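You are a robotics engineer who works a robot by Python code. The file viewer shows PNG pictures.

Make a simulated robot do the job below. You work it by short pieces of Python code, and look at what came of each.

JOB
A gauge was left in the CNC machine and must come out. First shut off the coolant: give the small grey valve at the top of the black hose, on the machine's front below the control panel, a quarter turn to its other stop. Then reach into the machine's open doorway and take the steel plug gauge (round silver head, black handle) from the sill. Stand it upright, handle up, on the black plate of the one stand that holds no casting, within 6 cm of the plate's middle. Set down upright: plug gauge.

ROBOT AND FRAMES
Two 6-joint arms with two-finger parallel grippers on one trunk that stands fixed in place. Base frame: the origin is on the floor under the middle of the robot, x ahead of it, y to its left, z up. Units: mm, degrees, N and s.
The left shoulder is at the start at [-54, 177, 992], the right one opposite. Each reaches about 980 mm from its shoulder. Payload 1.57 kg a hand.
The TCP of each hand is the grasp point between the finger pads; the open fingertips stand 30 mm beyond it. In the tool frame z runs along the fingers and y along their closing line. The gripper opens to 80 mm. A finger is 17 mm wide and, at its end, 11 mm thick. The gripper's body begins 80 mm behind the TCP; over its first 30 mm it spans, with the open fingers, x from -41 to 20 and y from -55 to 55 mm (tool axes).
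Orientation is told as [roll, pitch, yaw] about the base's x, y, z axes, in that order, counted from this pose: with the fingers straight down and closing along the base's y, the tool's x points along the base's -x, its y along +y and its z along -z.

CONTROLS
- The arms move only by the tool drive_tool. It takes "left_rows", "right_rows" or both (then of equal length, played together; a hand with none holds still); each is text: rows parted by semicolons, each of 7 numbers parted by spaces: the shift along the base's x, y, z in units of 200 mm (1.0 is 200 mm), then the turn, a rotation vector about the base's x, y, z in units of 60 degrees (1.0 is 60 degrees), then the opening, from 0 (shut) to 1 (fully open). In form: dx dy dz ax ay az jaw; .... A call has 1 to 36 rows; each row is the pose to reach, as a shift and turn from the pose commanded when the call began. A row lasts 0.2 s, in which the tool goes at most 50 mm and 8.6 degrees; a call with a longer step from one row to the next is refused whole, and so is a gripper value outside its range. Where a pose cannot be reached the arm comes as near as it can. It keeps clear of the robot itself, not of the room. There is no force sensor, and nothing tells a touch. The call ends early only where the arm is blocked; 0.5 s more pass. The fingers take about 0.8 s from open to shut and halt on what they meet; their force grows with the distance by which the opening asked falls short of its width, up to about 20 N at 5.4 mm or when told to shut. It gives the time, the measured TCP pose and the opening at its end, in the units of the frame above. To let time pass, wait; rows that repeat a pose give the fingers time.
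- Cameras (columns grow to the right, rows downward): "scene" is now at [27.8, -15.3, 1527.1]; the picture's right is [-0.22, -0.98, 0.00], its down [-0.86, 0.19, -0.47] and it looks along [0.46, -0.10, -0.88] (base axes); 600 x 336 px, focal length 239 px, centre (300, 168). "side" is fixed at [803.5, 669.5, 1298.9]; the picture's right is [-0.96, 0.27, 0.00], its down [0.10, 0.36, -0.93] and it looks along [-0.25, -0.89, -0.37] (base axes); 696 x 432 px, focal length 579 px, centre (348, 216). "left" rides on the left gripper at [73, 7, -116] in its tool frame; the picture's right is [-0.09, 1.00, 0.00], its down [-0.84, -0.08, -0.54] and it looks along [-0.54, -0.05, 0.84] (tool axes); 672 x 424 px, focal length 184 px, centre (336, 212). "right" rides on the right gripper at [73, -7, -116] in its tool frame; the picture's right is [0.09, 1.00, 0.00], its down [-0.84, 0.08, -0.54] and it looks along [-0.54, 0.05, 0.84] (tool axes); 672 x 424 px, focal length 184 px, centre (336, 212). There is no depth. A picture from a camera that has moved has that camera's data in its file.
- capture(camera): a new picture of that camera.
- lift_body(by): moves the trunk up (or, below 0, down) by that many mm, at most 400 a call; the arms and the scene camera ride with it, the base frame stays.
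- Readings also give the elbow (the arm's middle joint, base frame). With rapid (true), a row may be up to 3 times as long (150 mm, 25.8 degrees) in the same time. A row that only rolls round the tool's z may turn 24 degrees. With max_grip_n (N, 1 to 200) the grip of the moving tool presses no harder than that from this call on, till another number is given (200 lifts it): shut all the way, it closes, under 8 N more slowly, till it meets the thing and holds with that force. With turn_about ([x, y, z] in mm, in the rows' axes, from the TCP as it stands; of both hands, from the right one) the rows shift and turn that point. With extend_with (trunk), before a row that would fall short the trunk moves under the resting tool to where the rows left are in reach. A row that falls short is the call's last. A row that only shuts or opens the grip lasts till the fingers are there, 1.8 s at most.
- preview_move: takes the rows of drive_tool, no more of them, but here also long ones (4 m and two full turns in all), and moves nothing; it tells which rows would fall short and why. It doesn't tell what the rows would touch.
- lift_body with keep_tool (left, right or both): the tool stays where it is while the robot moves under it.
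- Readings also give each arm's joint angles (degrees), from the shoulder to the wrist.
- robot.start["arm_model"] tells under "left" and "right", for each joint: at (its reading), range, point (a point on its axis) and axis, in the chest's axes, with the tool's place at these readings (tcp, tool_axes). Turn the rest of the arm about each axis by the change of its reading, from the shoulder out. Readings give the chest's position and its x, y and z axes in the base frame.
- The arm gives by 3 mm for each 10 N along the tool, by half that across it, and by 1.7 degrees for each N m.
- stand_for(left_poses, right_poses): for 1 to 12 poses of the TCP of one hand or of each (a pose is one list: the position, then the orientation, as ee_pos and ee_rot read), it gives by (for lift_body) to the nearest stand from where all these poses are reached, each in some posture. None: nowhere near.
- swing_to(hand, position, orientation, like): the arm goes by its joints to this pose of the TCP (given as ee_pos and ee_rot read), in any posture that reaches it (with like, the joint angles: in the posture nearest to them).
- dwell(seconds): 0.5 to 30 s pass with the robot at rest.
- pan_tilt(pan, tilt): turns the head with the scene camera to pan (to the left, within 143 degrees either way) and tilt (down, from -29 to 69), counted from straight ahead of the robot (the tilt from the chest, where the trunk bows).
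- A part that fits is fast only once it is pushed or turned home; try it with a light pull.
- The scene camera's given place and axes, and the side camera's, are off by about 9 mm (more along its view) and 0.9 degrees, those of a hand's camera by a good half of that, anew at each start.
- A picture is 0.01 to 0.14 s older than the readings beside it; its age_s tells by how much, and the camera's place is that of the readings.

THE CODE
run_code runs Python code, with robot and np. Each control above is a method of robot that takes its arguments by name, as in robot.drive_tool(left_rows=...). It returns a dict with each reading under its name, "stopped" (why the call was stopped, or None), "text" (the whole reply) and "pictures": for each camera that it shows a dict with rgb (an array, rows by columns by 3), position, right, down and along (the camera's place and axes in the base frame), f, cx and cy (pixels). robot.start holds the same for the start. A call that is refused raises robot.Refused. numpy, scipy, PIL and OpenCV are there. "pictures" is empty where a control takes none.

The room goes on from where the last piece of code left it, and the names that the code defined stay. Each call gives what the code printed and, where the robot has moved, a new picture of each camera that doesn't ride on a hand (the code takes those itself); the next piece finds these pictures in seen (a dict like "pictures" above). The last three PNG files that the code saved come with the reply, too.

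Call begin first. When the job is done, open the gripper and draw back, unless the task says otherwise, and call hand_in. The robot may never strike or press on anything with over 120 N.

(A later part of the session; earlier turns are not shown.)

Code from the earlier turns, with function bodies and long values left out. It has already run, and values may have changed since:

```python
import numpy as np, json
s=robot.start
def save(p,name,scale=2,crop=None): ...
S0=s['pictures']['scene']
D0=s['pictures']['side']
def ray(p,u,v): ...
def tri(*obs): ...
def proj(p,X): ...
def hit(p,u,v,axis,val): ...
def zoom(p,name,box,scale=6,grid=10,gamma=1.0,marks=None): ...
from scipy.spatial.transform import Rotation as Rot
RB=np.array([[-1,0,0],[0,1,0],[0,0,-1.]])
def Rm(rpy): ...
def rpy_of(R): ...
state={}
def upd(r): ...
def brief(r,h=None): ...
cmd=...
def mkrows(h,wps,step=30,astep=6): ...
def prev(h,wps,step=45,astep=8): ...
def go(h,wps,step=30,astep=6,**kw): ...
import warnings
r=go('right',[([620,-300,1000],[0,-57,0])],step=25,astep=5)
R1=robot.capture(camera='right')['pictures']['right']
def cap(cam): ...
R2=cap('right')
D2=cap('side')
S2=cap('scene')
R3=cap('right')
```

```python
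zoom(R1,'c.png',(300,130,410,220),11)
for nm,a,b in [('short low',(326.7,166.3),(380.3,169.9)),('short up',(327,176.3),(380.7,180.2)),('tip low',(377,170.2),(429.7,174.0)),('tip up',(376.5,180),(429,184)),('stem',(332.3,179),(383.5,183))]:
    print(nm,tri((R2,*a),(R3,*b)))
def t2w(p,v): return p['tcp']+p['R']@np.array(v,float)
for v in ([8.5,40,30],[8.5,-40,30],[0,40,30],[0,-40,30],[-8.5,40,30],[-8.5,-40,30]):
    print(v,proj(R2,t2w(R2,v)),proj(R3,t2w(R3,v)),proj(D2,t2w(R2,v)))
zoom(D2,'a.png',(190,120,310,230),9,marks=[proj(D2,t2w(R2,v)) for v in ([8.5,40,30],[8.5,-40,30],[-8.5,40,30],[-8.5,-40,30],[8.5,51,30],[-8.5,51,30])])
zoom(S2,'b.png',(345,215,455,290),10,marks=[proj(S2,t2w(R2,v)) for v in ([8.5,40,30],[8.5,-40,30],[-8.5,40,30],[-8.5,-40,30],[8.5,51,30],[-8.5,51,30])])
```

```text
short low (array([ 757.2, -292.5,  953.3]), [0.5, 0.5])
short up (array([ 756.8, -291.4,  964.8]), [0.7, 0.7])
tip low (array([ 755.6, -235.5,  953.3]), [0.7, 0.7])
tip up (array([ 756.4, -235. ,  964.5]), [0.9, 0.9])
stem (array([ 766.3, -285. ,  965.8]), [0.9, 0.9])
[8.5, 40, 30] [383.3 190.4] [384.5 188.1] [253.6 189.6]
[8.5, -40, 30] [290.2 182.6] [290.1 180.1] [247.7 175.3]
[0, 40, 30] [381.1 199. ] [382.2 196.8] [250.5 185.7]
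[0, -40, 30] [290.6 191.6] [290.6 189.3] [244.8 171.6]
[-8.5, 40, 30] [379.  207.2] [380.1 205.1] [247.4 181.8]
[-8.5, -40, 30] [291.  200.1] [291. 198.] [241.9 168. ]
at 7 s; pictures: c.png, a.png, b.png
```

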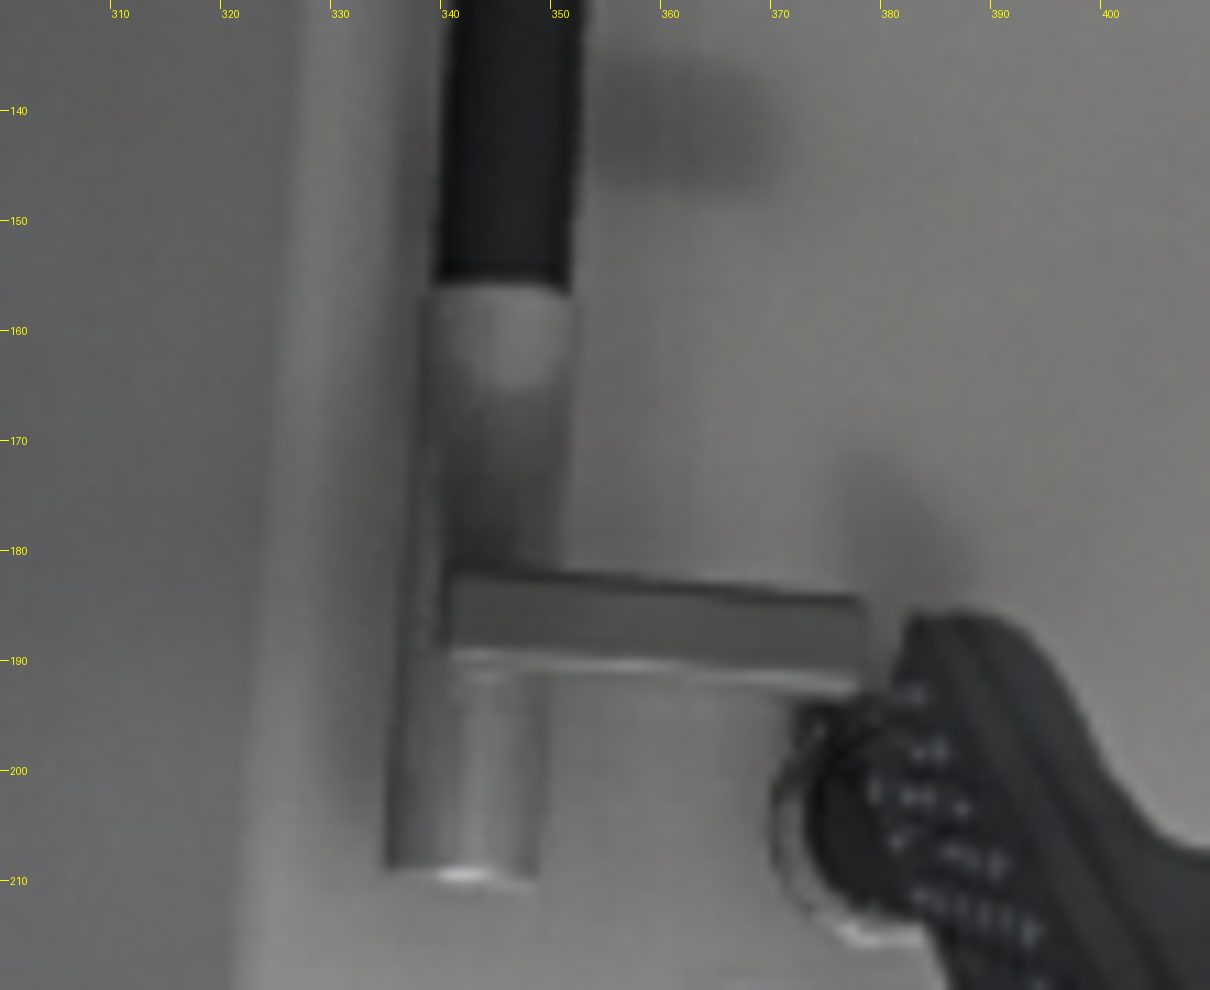

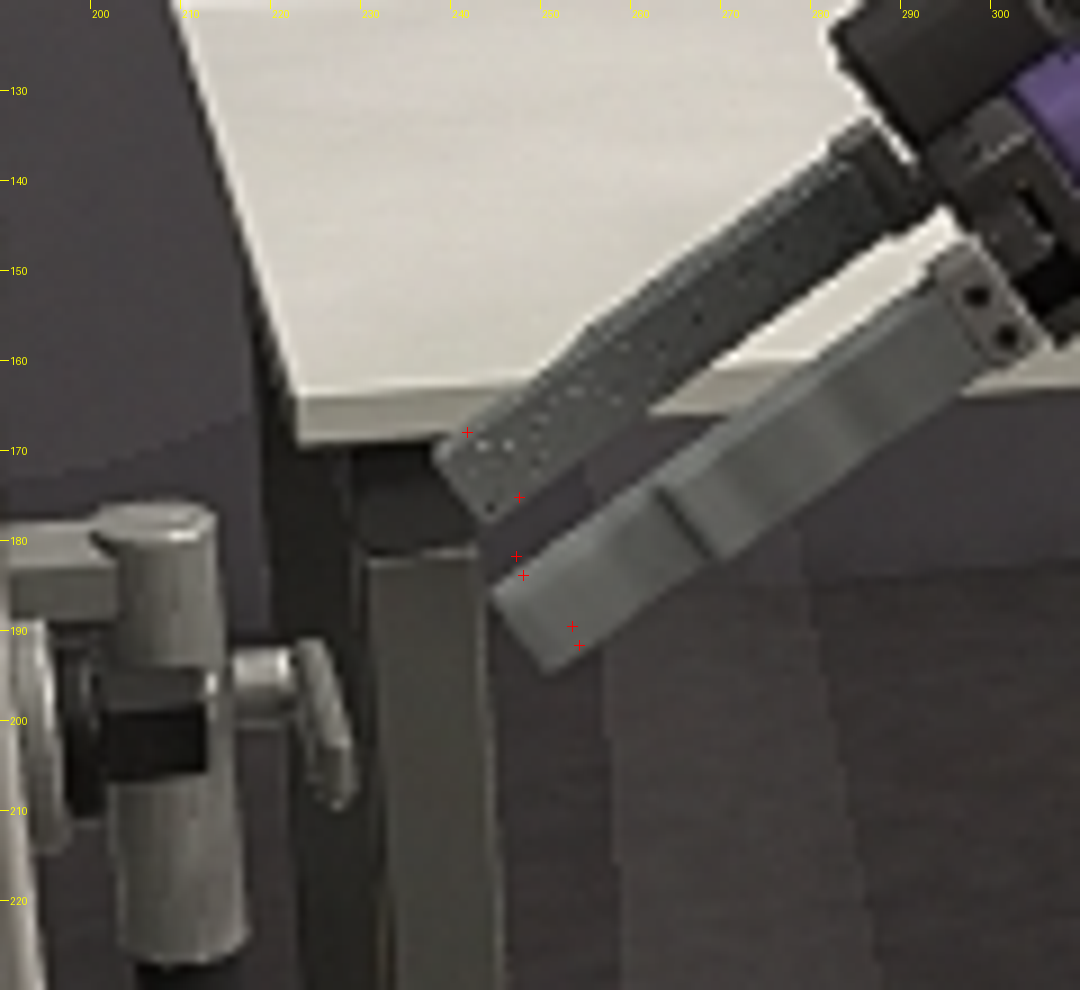

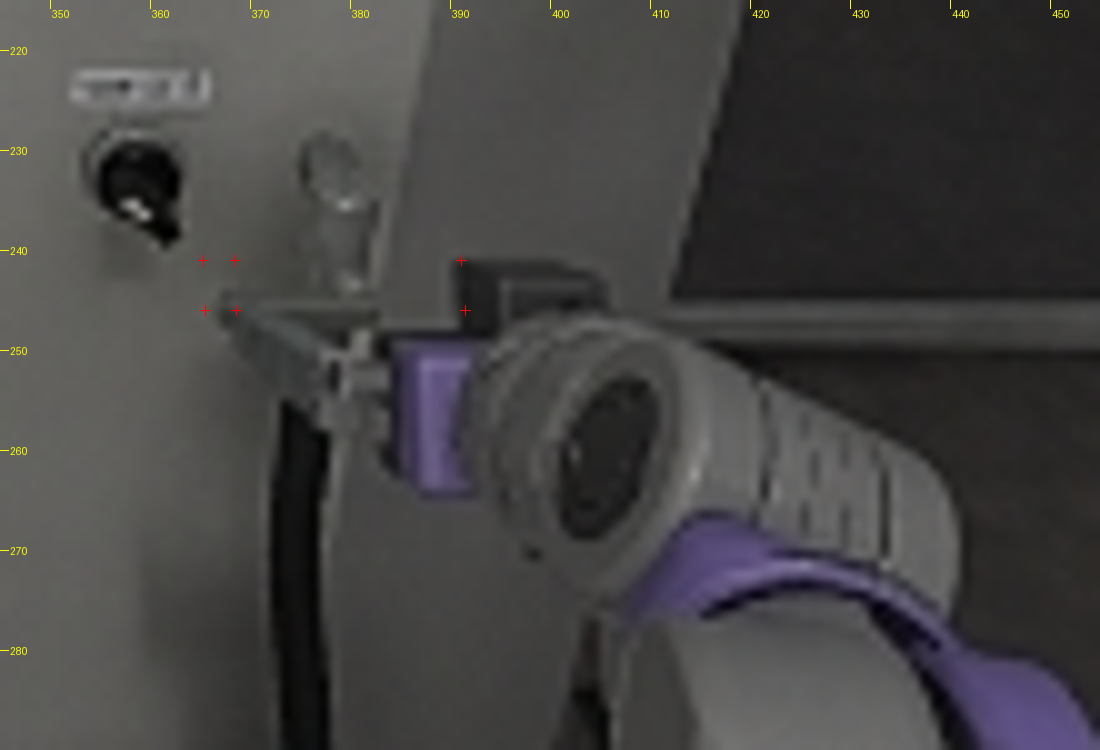

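```python
def RX(a): return Rot.from_euler('x',a,degrees=True).as_matrix()
RF=Rm([0,-90,0])
for c0 in (-90,90):
  for d in (90,-90):
    Rg=RX(c0)@RF
    ax=np.array([730,-285,959.])
    w=[([670,-255,965],Rg),(ax+[0,30,0],Rg)]+[(ax+RX(a)@[0,30,0],RX(a)@Rg) for a in np.linspace(0,d,4)[1:]]
    print(c0,d,end=' ');prev('right',w,step=60,astep=10)
print(hit(D0,230.5,204.5,1,-235),hit(D0,227.5,207.5,1,-235))
```

```text
-90 90 21 right hand would fall short: row 9, 10, 11, 12, 13, 14, 15, 16 (row 9: joint 6 at its end (1 is at the shoulder); short by 8.0 mm and 9.0 degrees; another posture of the arm reaches the last pose; with extend_with the robot looks for a place from which the rows are in reach)
-90 -90 22 right hand would fall short: row 9, 10, 11, 12, 13, 14, 15, 16, 17, 18 (row 9: joint 6 at its end (1 is at the shoulder); short by 8.0 mm and 9.0 degrees; another posture of the arm reaches the last pose; with extend_with the robot looks for a place from which the rows are in reach)
90 90 22 every row is in reach
90 -90 21 every row is in reach
[ 746.  -235.   961.8] [ 751.2 -235.   957.1]
at 7 s; pictures: scene, side
```

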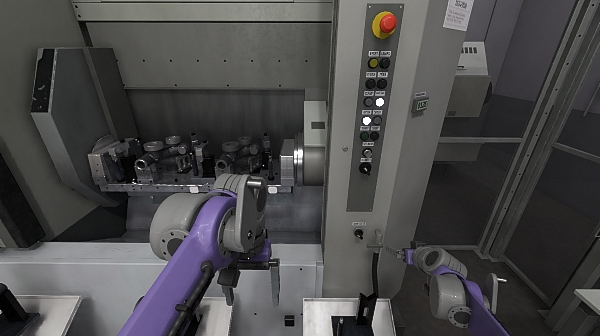

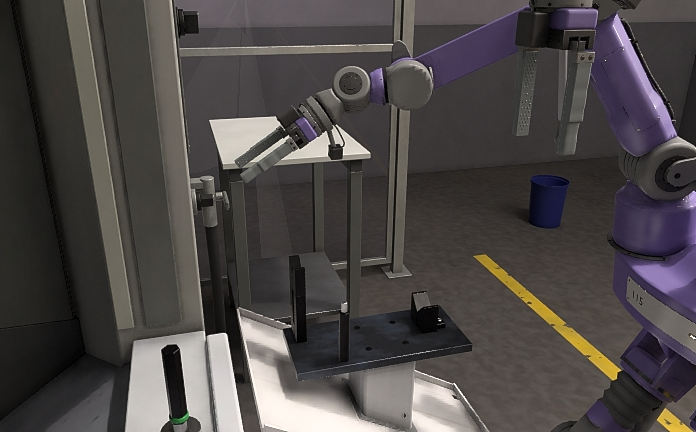

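```python
Rg=RX(90)@RF
go('right',[([660,-300,1000],None),([665,-255,960],Rg,0.5)],step=20,astep=5)
robot.dwell(seconds=0.5)
R4=cap('right');D4=cap('side');S4=cap('scene')
save(R4,'r.png',2)
pts=[[8.5,20,30],[8.5,-20,30],[-8.5,20,30],[-8.5,-20,30]]
zoom(D4,'a.png',(190,150,310,250),9,marks=[proj(D4,t2w(R4,v)) for v in pts])
lev=[[756.5,-292,953.3],[756.5,-292,964.7],[756.5,-235,953.3],[756.5,-235,964.7]]
zoom(R4,'b.png',(280,110,400,240),8,marks=[proj(R4,t2w(R4,v)) for v in pts]+[proj(R4,v) for v in lev])
```

```text
right [665.6, -256.3, 959.4] [90.1, -0.1, -90.0] w 39.9 j [9.2, 35.6, 0.0, 139.4, 132.1, 12.2, -41.5] elb [178.7, -209.3, 1240.8]
t 11.5 stopped None trunk [-275.0, 53.0] [-83.2, -0.0, 997.1]
err mm 1.6 deg 0.1
at 12 s; pictures: scene, side, r.png, a.png, b.png
```

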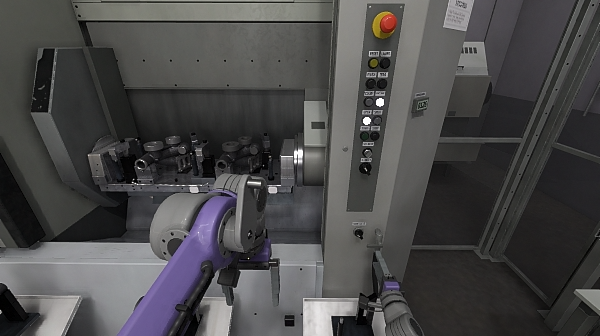

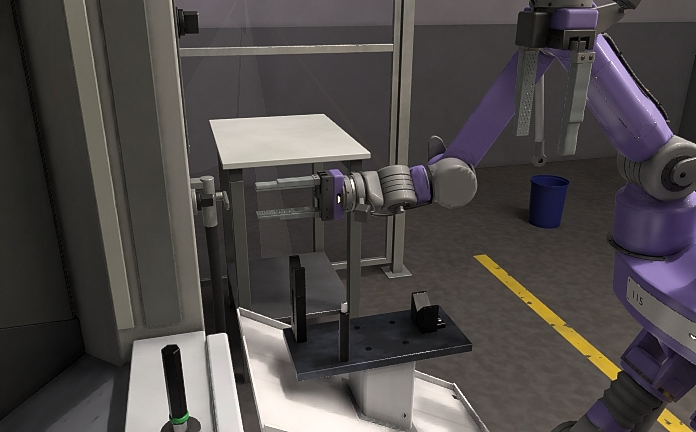

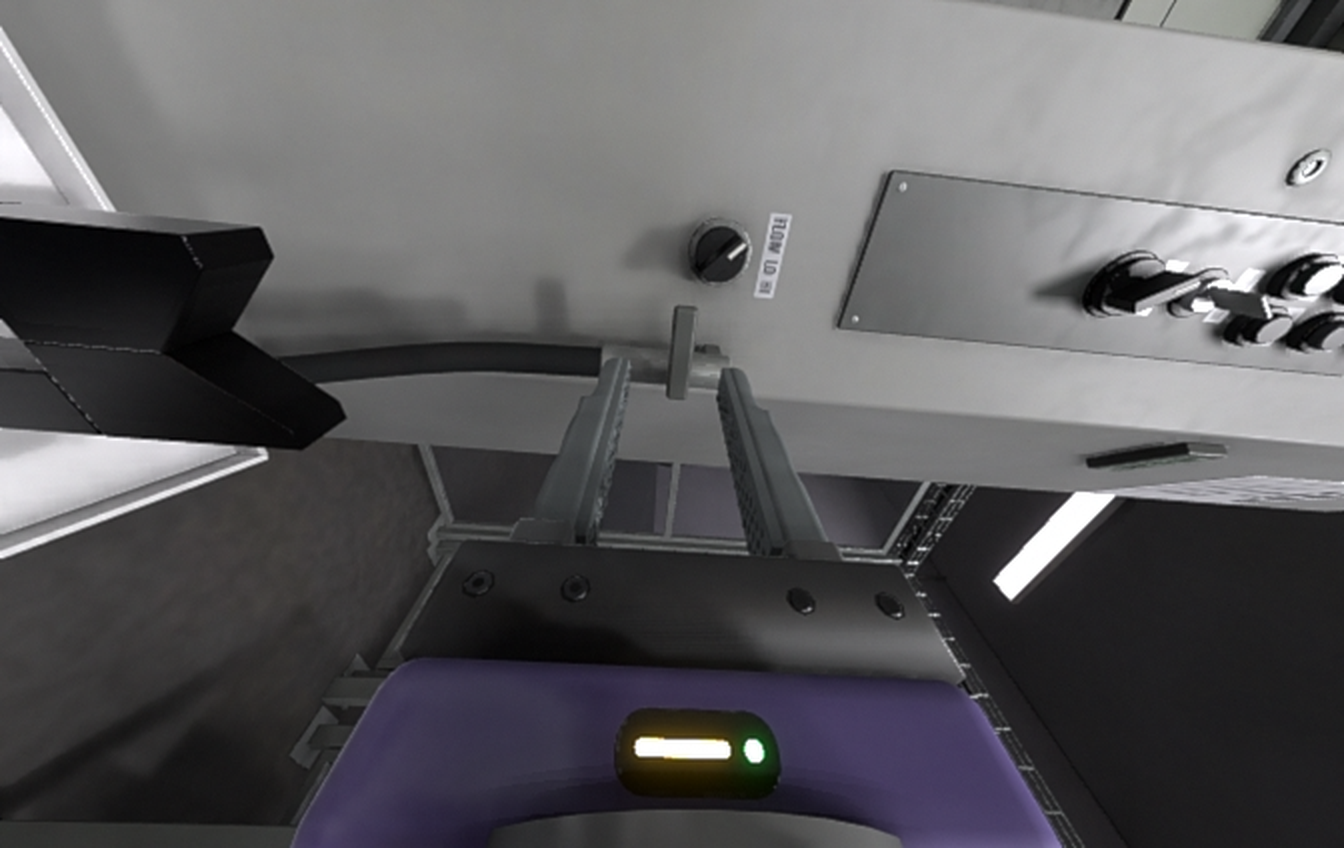

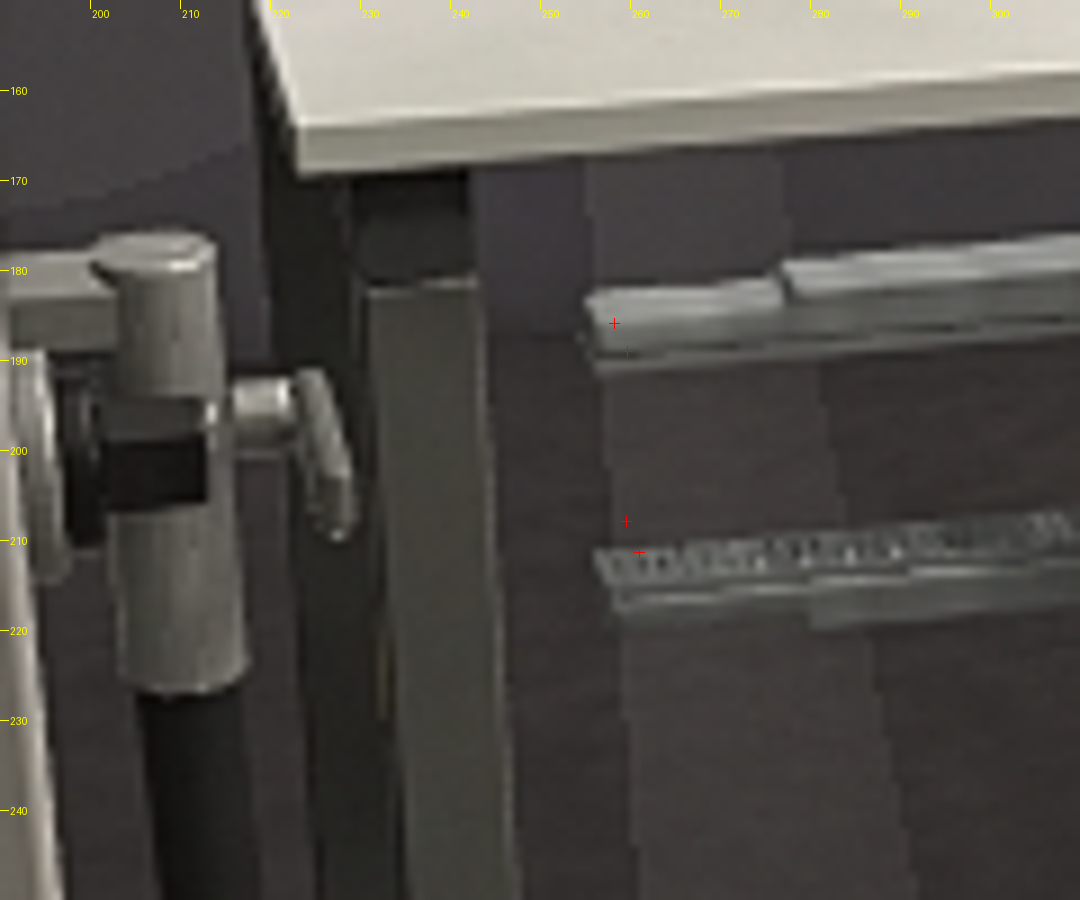

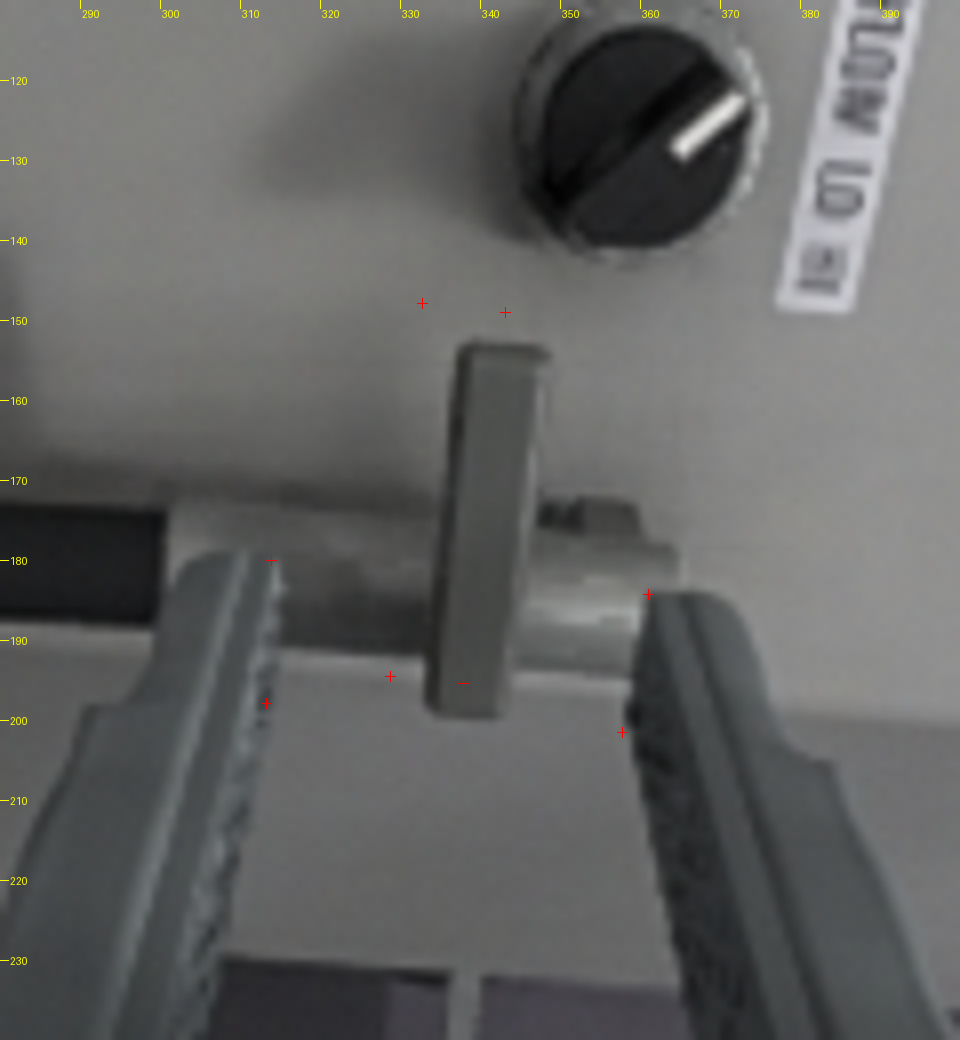

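```python
from scipy.optimize import least_squares
def adj(p,v):
    A=np.array([p['right'],p['down'],p['along']]).T
    U,_,Vt=np.linalg.svd(A);A=U@Vt
    A2=A@Rot.from_rotvec(np.radians(v[3:6])).as_matrix()
    q=dict(p);q['position']=np.array(p['position'])+A@v[:3];q['right'],q['down'],q['along']=A2.T
    return q
def pj(p,X):
    d=np.array(X,float)-np.array(p['position']);z=d@p['along']
    return np.array([p['cx']+p['f']*(d@p['right'])/z,p['cy']+p['f']*(d@p['down'])/z])
for p in (R1,R2,R3,R4):
    print((p['R'].T@(p['position']-p['tcp'])).round(1),(p['R'].T@p['along']).round(4),(p['R'].T@p['right']).round(4))
obsH=[(R1,[(340.3,181.8),(340.5,189.3),(378.5,184.4),(378,191.8)]),
(R2,[(326.7,166.3),(327,176.3),(377,170.2),(376.5,180)]),
(R3,[(380.3,169.9),(380.7,180.2),(429.7,174.0),(429,184)]),
(R4,[(333.3,199),(343,199.7),(337.5,154),(347.5,154.5)])]
def res(x):
    X,y0,y1,z0,z1=x[:5];hc=x[5:11];sc=x[11:17];n=x[17:].reshape(4,6)
    P=[[X,y0,z0],[X,y0,z1],[X,y1,z0],[X,y1,z1]]
    r=[]
    for i,(p,o) in enumerate(obsH):
        q=adj(adj(p,hc),n[i])
        for a,b in zip(P,o): r+=list((pj(q,a)-b)/0.5)
    for p,v,o in [(R4,[8.5,-20,30],(313.8,179)),(R4,[8.5,20,30],(361,184)),(R2,[8.5,-40,30],(292,178)),(R2,[8.5,40,30],(382.5,186))]:
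        r+=list((pj(adj(p,hc),t2w(p,v))-o)/1.5)
    q=adj(D0,sc)
    r+=list((pj(q,P[2])-(229.2,209.3))/0.6)+list((pj(q,P[3])-(228.8,203))/0.6)
    for p,v,o in [(R4,[-8.5,-20,30],(256.3,211)),(R4,[8.5,-20,30],(258,215)),(R2,[8.5,-40,30],(244.3,178)),(R2,[-8.5,-40,30],(238.5,171))]:
        r+=list((pj(q,t2w(p,v))-o)/0.7)
    r+=list(hc/[3,3,3,.35,.35,.35])+list(sc/[5,5,8,.55,.55,.55])+list((n/[.7,.7,.7,.2,.2,.2]).ravel())
    return np.array(r)
x0=np.r_[745,-292,-235,955,967,np.zeros(12+24)]
f=least_squares(res,x0)
print(f.x[:5].round(1),f.x[5:11].round(2),f.x[11:17].round(2),f.cost)
print(np.sqrt(np.diag(np.linalg.inv(f.jac.T@f.jac)))[:5].round(1))
print(f.x[17:].reshape(4,6).round(2))
HC=f.x[5:11].copy();SC=f.x[11:17].copy()
q=adj(R2,HC); print('body axis',hit(q,330.3,203,0,f.x[0]+29),hit(q,335.4,136,0,f.x[0]+29),hit(q,332.3,179,0,f.x[0]+12))
qs=adj(D0,SC)
for nm,u,v in [('lever back',222.7,197),('body front',215.5,197),('body back',202.5,197)]: print(nm,hit(qs,u,v,1,-284))
print('switch front',hit(qs,213,200,1,-215))
```

```text
[  73.3   -8.2 -116.2] [-0.5394  0.0497  0.8406] [ 9.100e-02  9.958e-01 -5.000e-04]
[  75.1   -7.3 -114.5] [-0.5383  0.0498  0.8413] [ 9.170e-02  9.958e-01 -2.000e-04]
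[  72.8   -7.3 -113.6] [-0.5399  0.0486  0.8404] [9.100e-02 9.959e-01 9.000e-04]
[  71.4   -7.  -114.7] [-0.5396  0.0491  0.8405] [0.094  0.9956 0.0021]
[ 743.2 -293.2 -238.6  958.3  969.2] [-0.15  2.58 -4.15 -0.03 -0.07  0.3 ] [ 0.16 -2.44  1.49  0.16  0.27  0.2 ] 14.0440318953899
[0.9 0.7 0.8 0.6 0.6]
[[ 0.06 -0.01  0.05  0.    0.01  0.04]
 [-0.53  0.29 -0.06 -0.08 -0.15  0.02]
 [ 0.68 -0.39 -0.26  0.13  0.22  0.  ]
 [-0.22  0.02 -0.   -0.01 -0.1   0.05]]
body axis [ 772.2 -285.4  995.4] [ 772.2 -284.9  912.5] [ 755.2 -285.4  968.8]
lever back [ 749.2 -284.   964.1]
body front [ 761.1 -284.   965.4]
body back [ 782.5 -284.   967.6]
switch front [ 768.4 -215.   985.1]
at 12 s; pictures: none, as the robot has not moved
```

```python
AX=np.array([724.5,-285.0,964.0]);RAD=33
go('right',[([700,-252,964],Rg,0.4),(AX+[0,RAD,0],Rg,0.4)],step=8)
robot.dwell(seconds=0.5)
R5=cap('right');D5=cap('side')
zoom(D5,'a.png',(190,160,290,240),10)
zoom(R5,'b.png',(280,120,400,260),7)
```

```text
right [726.1, -254.1, 962.9] [90.1, -0.2, -90.0] w 31.7 j [7.9, 40.8, 0.0, 131.2, 136.1, 11.3, -45.7] elb [202.4, -208.2, 1220.5]
t 14.0 stopped None trunk [-275.0, 53.0] [-83.2, -0.1, 997.1]
err mm 2.9 deg 0.2
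at 15 s; pictures: scene, side, a.png, b.png
```

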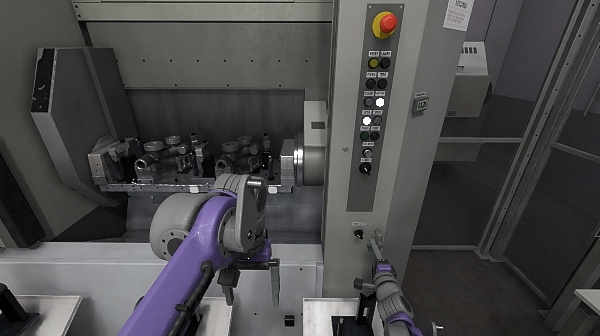

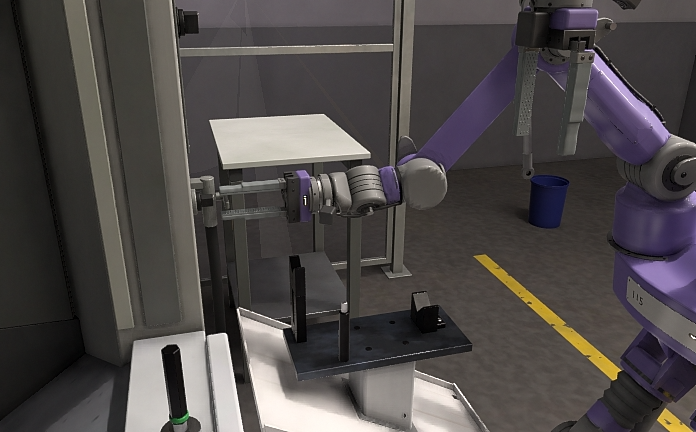

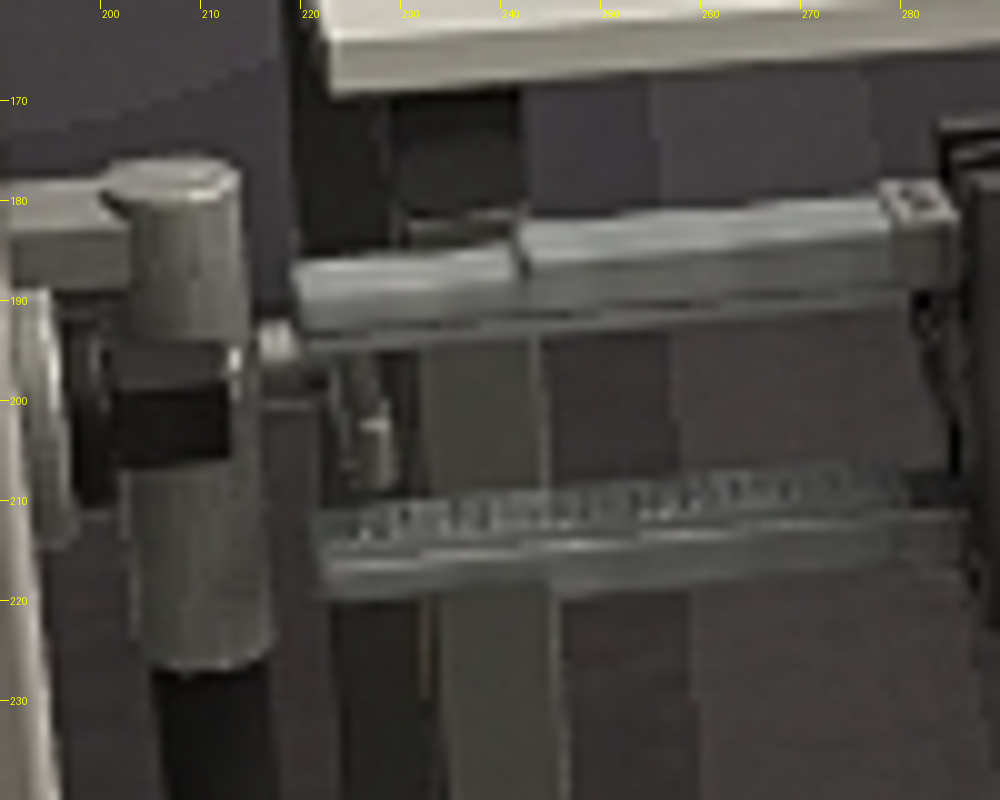

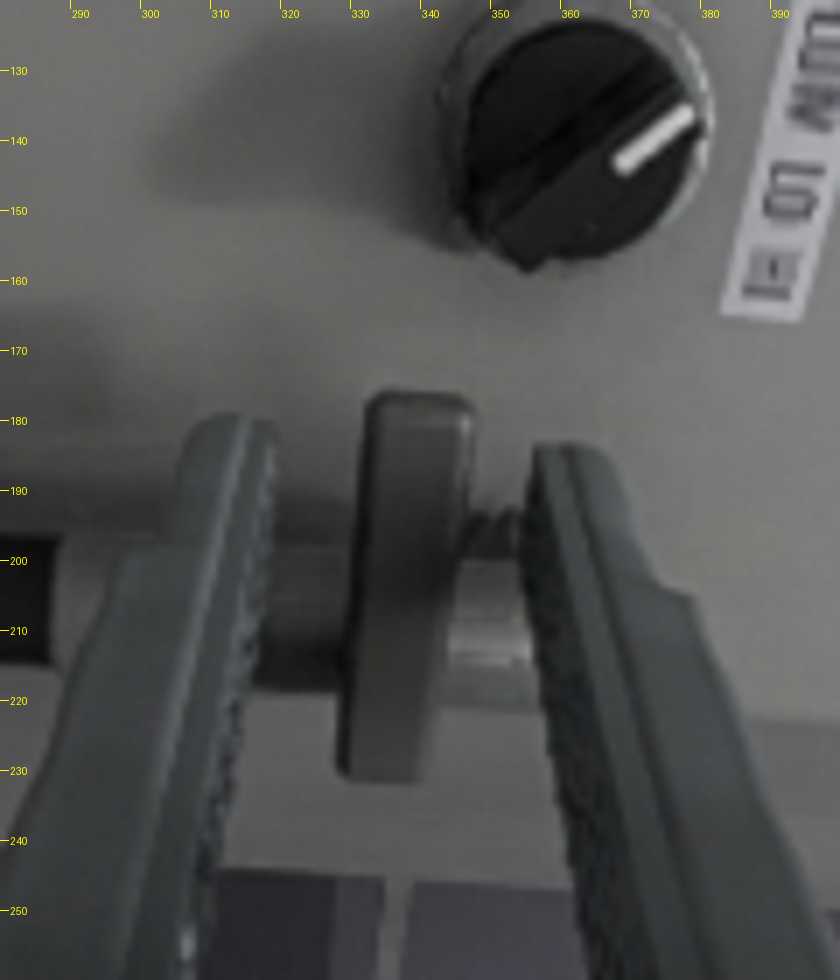

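```python
AXc=np.array([724.0,-283.8,965.0]);RAD=32
def vp(a,j=None,dx=0): return (AXc+[dx,0,0]+RX(a)@[0,RAD,0],RX(a)@Rg,j)
go('right',[vp(0,0.3)],step=8)
go('right',[vp(0,0.0),vp(0,0.0),vp(0,0.0)],max_grip_n=12)
R6=cap('right')
go('right',[vp(7)],astep=1.5)
upd(robot.dwell(seconds=0.5))
print(state['right_ee_pos'],state['right_ee_rot'],state['right_width'],cmd['right'][0])
R7=cap('right');D7=cap('side')
zoom(R6,'a.png',(280,120,400,260),7)
zoom(R7,'b.png',(280,120,400,260),7)
zoom(D7,'c.png',(190,160,290,240),10)
```

```text
right [725.3, -253.5, 965.6] [90.1, -0.2, -90.0] w 23.7 j [7.9, 40.7, 0.0, 131.1, 136.1, 11.4, -45.7] elb [202.5, -206.4, 1220.2]
t 15.3 stopped None trunk [-275.0, 53.0] [-83.3, -0.1, 997.1]
err mm 2.2 deg 0.2
right [725.3, -253.5, 965.6] [90.1, -0.1, -90.0] w 14.1 j [7.9, 40.7, 0.0, 131.1, 136.1, 11.4, -45.7] elb [202.5, -206.4, 1220.2]
t 16.5 stopped None trunk [-275.0, 53.0] [-83.3, -0.1, 997.1]
err mm 2.2 deg 0.1
right [723.9, -255.0, 965.0] [89.7, 6.3, -89.9] w 15.6 j [8.0, 40.3, 0.0, 130.9, 134.6, 11.3, -37.7] elb [199.8, -207.0, 1219.8]
t 17.8 stopped None trunk [-275.0, 53.0] [-81.9, 0.2, 997.5]
err mm 4.9 deg 0.8
[723.9, -255.0, 964.9] [89.6, 6.5, -90.0] 15.6 [ 724.         -252.03852315  968.89981899]
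at 18 s; pictures: scene, side, a.png, b.png, c.png
```

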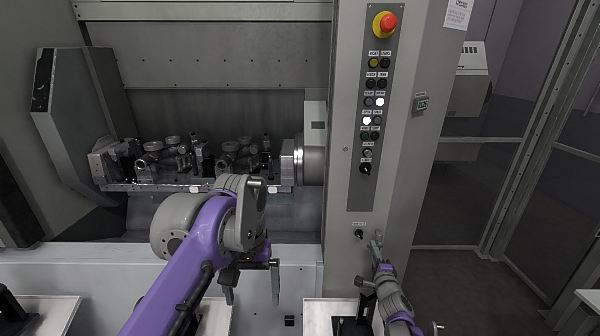

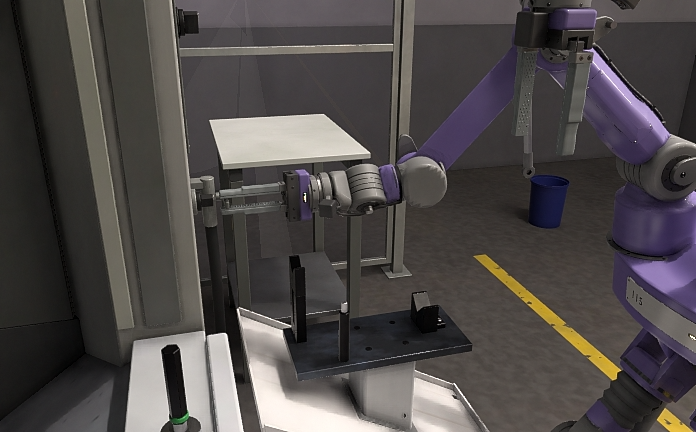

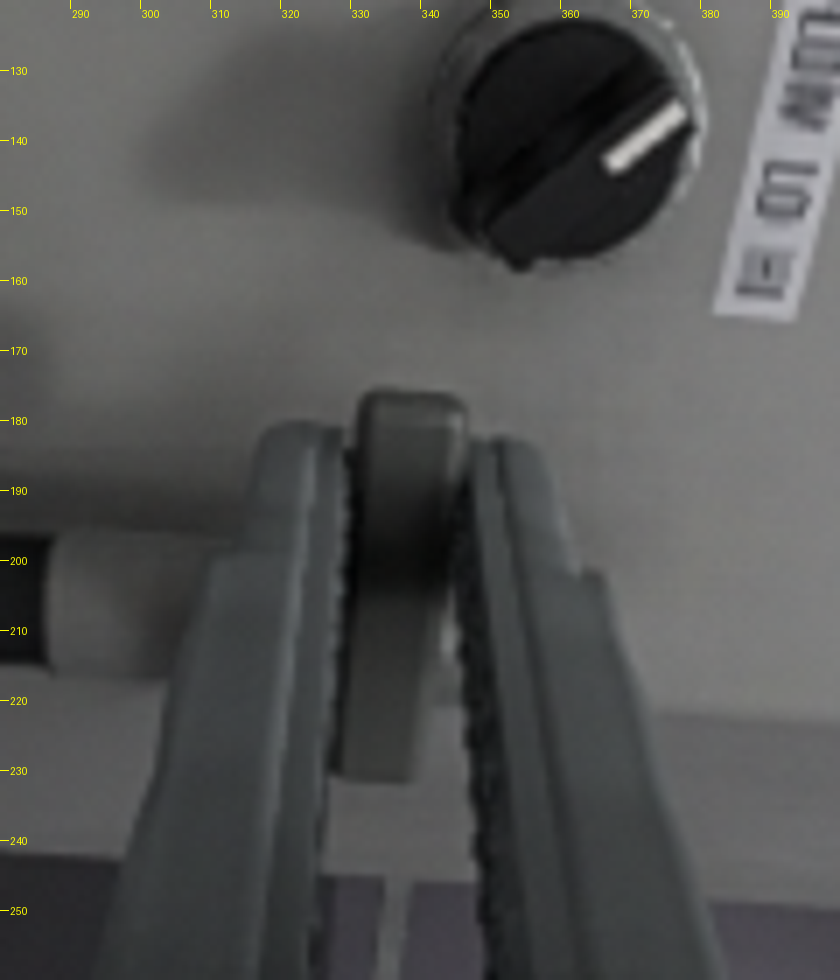

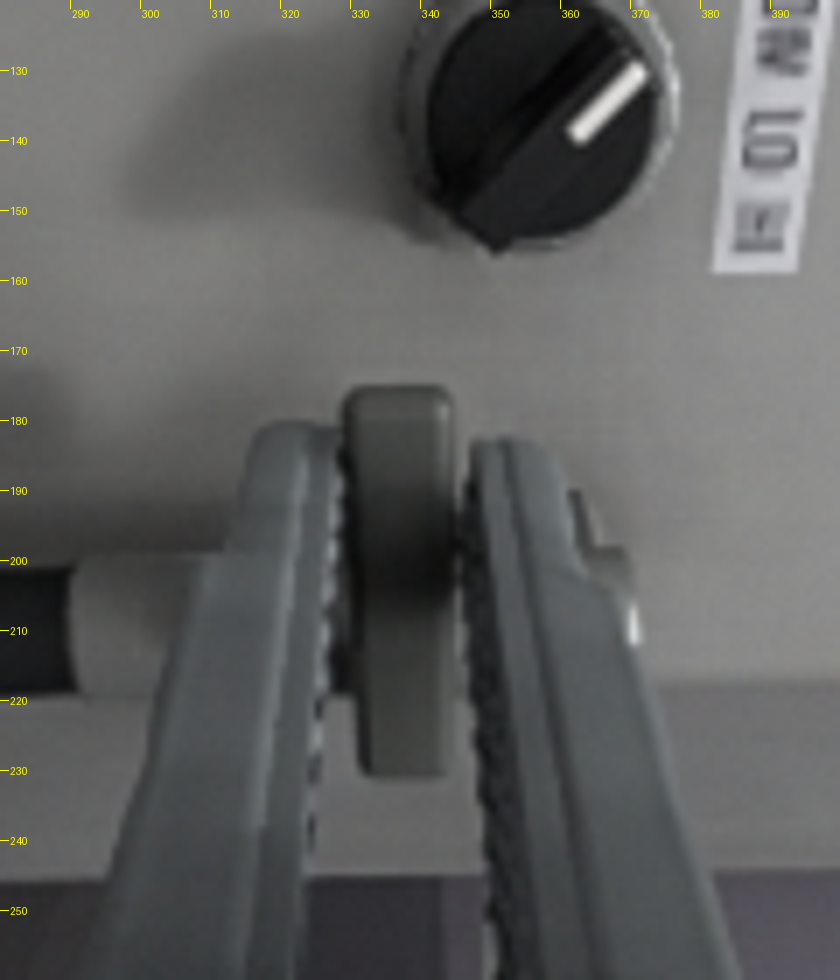

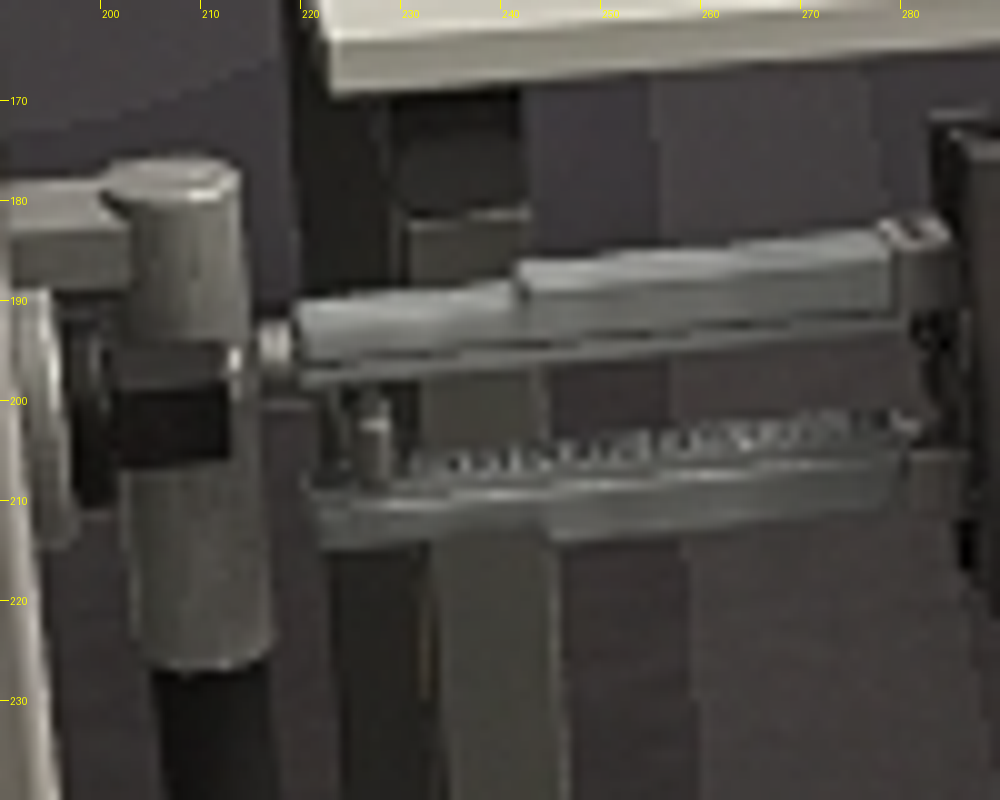

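```python
go('right',[vp(0)],astep=2)
go('right',[vp(-8)],astep=1.5)
upd(robot.dwell(seconds=0.5))
print(state['right_ee_pos'],state['right_ee_rot'],state['right_width'],cmd['right'][0])
R8=cap('right');D8=cap('side')
zoom(R8,'b.png',(280,120,400,260),7)
zoom(D8,'c.png',(190,160,290,240),10)
```

```text
right [724.5, -252.9, 965.0] [89.8, 0.0, -90.0] w 13.8 j [7.9, 40.6, 0.0, 131.1, 136.2, 11.2, -45.7] elb [200.2, -208.8, 1219.7]
t 19.7 stopped None trunk [-275.0, 53.0] [-83.9, -0.2, 996.6]
err mm 1.2 deg 0.2
right [725.2, -253.0, 960.4] [90.0, -7.7, -90.1] w 13.9 j [7.8, 41.2, 0.0, 131.6, 136.9, 11.2, -54.1] elb [202.2, -206.6, 1216.5]
t 21.2 stopped None trunk [-275.0, 53.0] [-84.1, -0.3, 996.5]
err mm 1.5 deg 0.3
[725.2, -253.0, 960.4] [90.0, -7.8, -90.1] 13.9 [ 724.         -252.1114218   960.54646077]
at 22 s; pictures: scene, side, b.png, c.png
```

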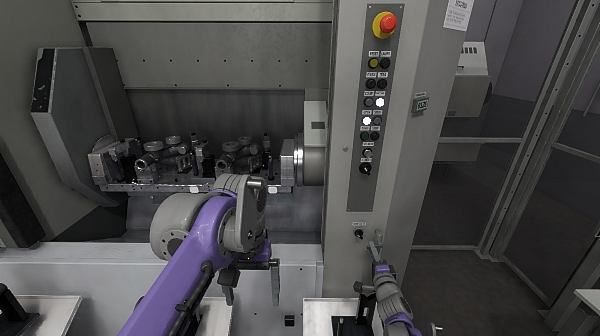

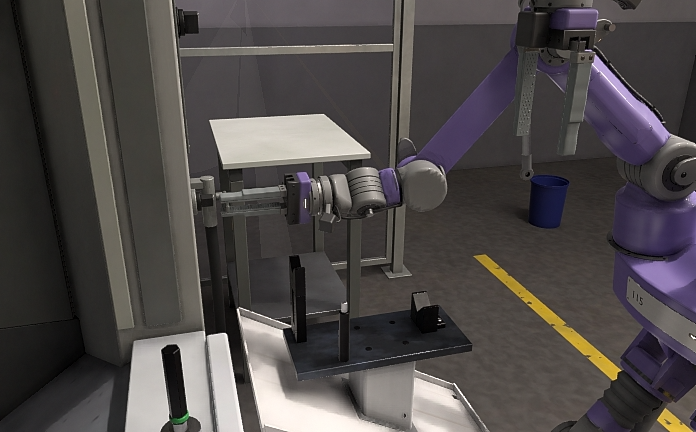

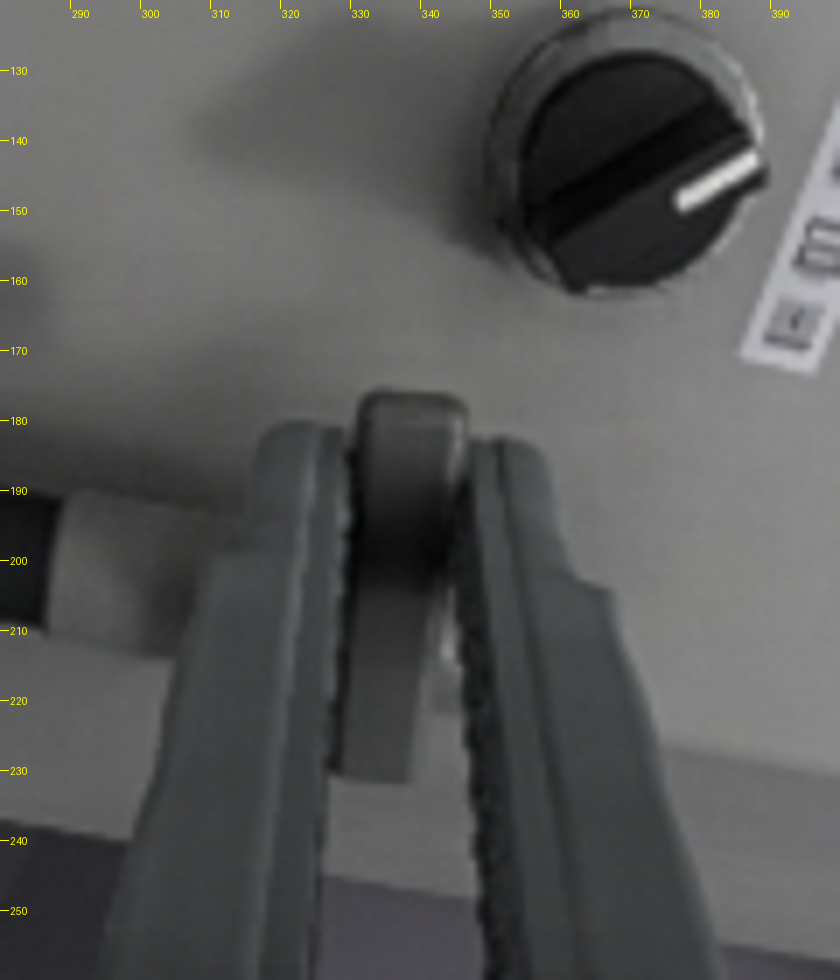

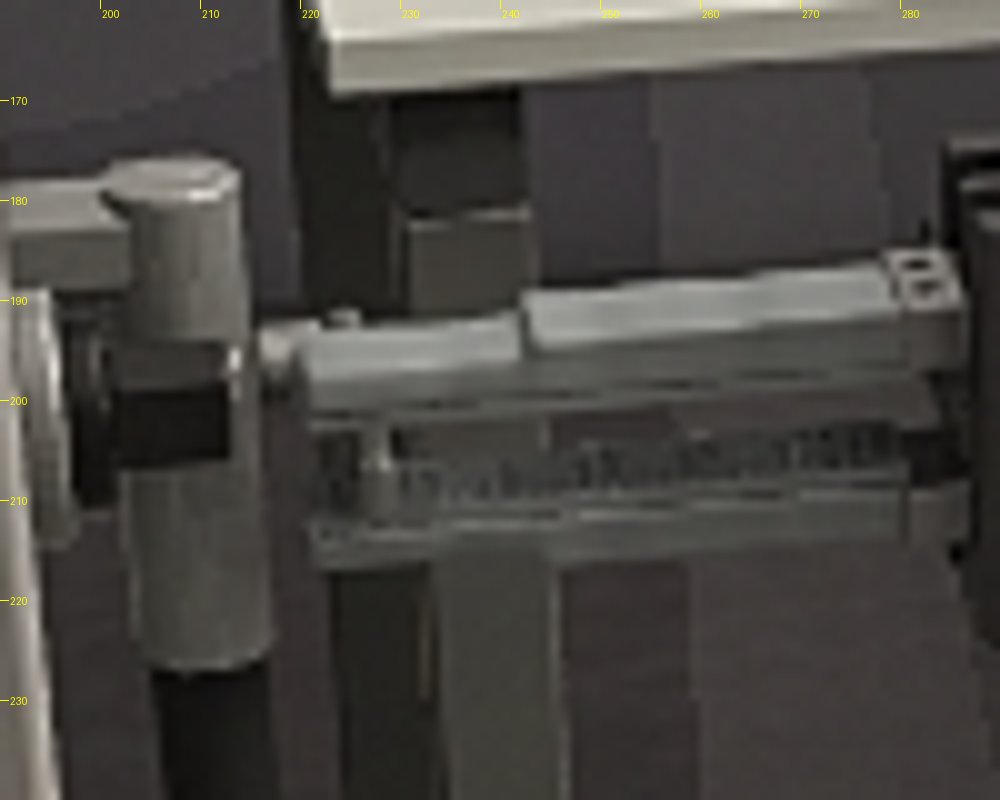

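```python
go('right',[vp(-8,0.4),vp(-8,0.4),vp(-8,0.4)])
go('right',[vp(-8,0.4,-35)],step=10)
p=vp(-8,0.4,-35)[0]
w=[(p,RX(-8+a)@Rg) for a in (60,120,180)]
prev('right',w)
def vp2(a,j=None,dx=0): return (AXc+[dx,0,0]+RX(a)@[0,RAD,0],RX(a+180)@Rg,j)
prev('right',w+[vp2(-8),vp2(-50),vp2(-93)],astep=10)
```

```text
right [725.2, -253.0, 960.3] [90.0, -7.8, -90.1] w 31.9 j [7.8, 41.2, 0.0, 131.6, 137.0, 11.2, -54.2] elb [202.2, -206.6, 1216.5]
t 22.6 stopped None trunk [-275.0, 53.0] [-84.0, -0.2, 996.6]
err mm 1.5 deg 0.2
right [689.6, -252.7, 961.2] [90.0, -7.8, -90.1] w 31.9 j [8.3, 37.7, 0.0, 136.3, 135.4, 11.6, -52.6] elb [188.1, -209.4, 1234.4]
t 23.8 stopped None trunk [-275.0, 53.0] [-84.1, -0.2, 996.5]
err mm 1.1 deg 0.2
24 right hand would fall short: row 24 (row 24: joint 6 at its end (1 is at the shoulder); short by 2.0 mm and 52.0 degrees; another posture of the arm reaches the last pose; with extend_with the robot looks for a place from which the rows are in reach)
32 right hand would fall short: row 21, 22, 23 (row 21: joint 6 at its end (1 is at the shoulder); short by 2.0 mm and 52.0 degrees; another posture of the arm reaches the last pose; with extend_with the robot looks for a place from which the rows are in reach)
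at 24 s; pictures: scene, side
```

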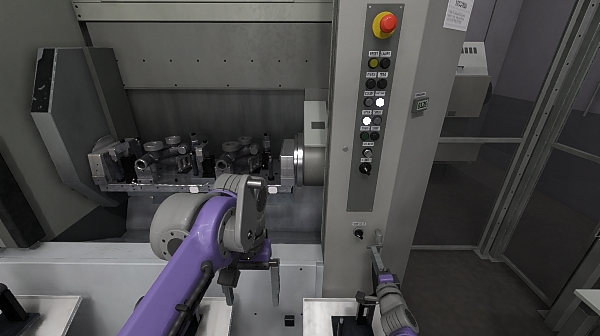

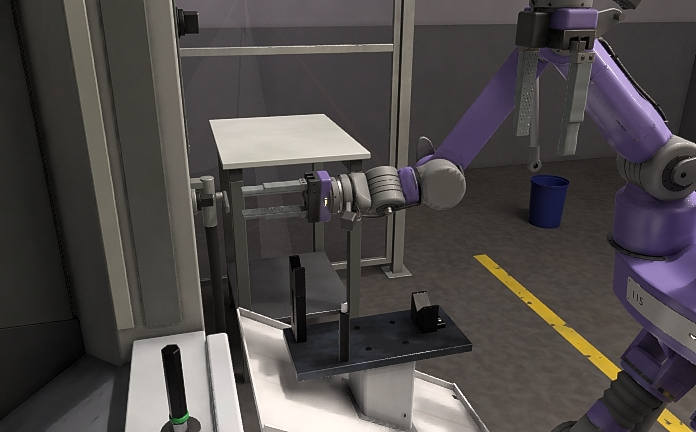

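```python
go('right',[vp(-8,0.4)],step=8)
go('right',[vp(-8,0.0),vp(-8,0.0),vp(-8,0.0)],max_grip_n=12)
go('right',[vp(a) for a in range(-11,-36,-3)],astep=4)
R9=cap('right');D9=cap('side')
zoom(R9,'b.png',(280,120,420,260),7)
zoom(D9,'c.png',(190,160,390,290),6)
```

```text
right [724.0, -253.2, 960.3] [90.0, -7.8, -90.1] w 31.9 j [7.8, 41.2, 0.0, 131.7, 137.0, 11.2, -54.3] elb [200.0, -207.8, 1218.5]
t 25.3 stopped None trunk [-275.0, 53.0] [-84.0, -0.2, 996.6]
err mm 1.1 deg 0.2
right [724.0, -253.2, 960.2] [90.0, -7.7, -90.1] w 13.6 j [7.8, 41.2, 0.0, 131.7, 137.0, 11.2, -54.2] elb [200.0, -207.8, 1218.5]
t 26.8 stopped None trunk [-275.0, 53.0] [-84.0, -0.2, 996.6]
err mm 1.1 deg 0.3
right [724.1, -259.2, 946.6] [90.1, -34.7, -90.3] w 13.7 j [8.3, 43.1, 0.0, 133.2, 135.7, 11.6, -79.9] elb [209.2, -210.3, 1205.5]
t 29.0 stopped None trunk [-275.0, 53.0] [-83.9, -0.1, 996.6]
err mm 1.6 deg 0.4
at 29 s; pictures: scene, side, b.png, c.png
```

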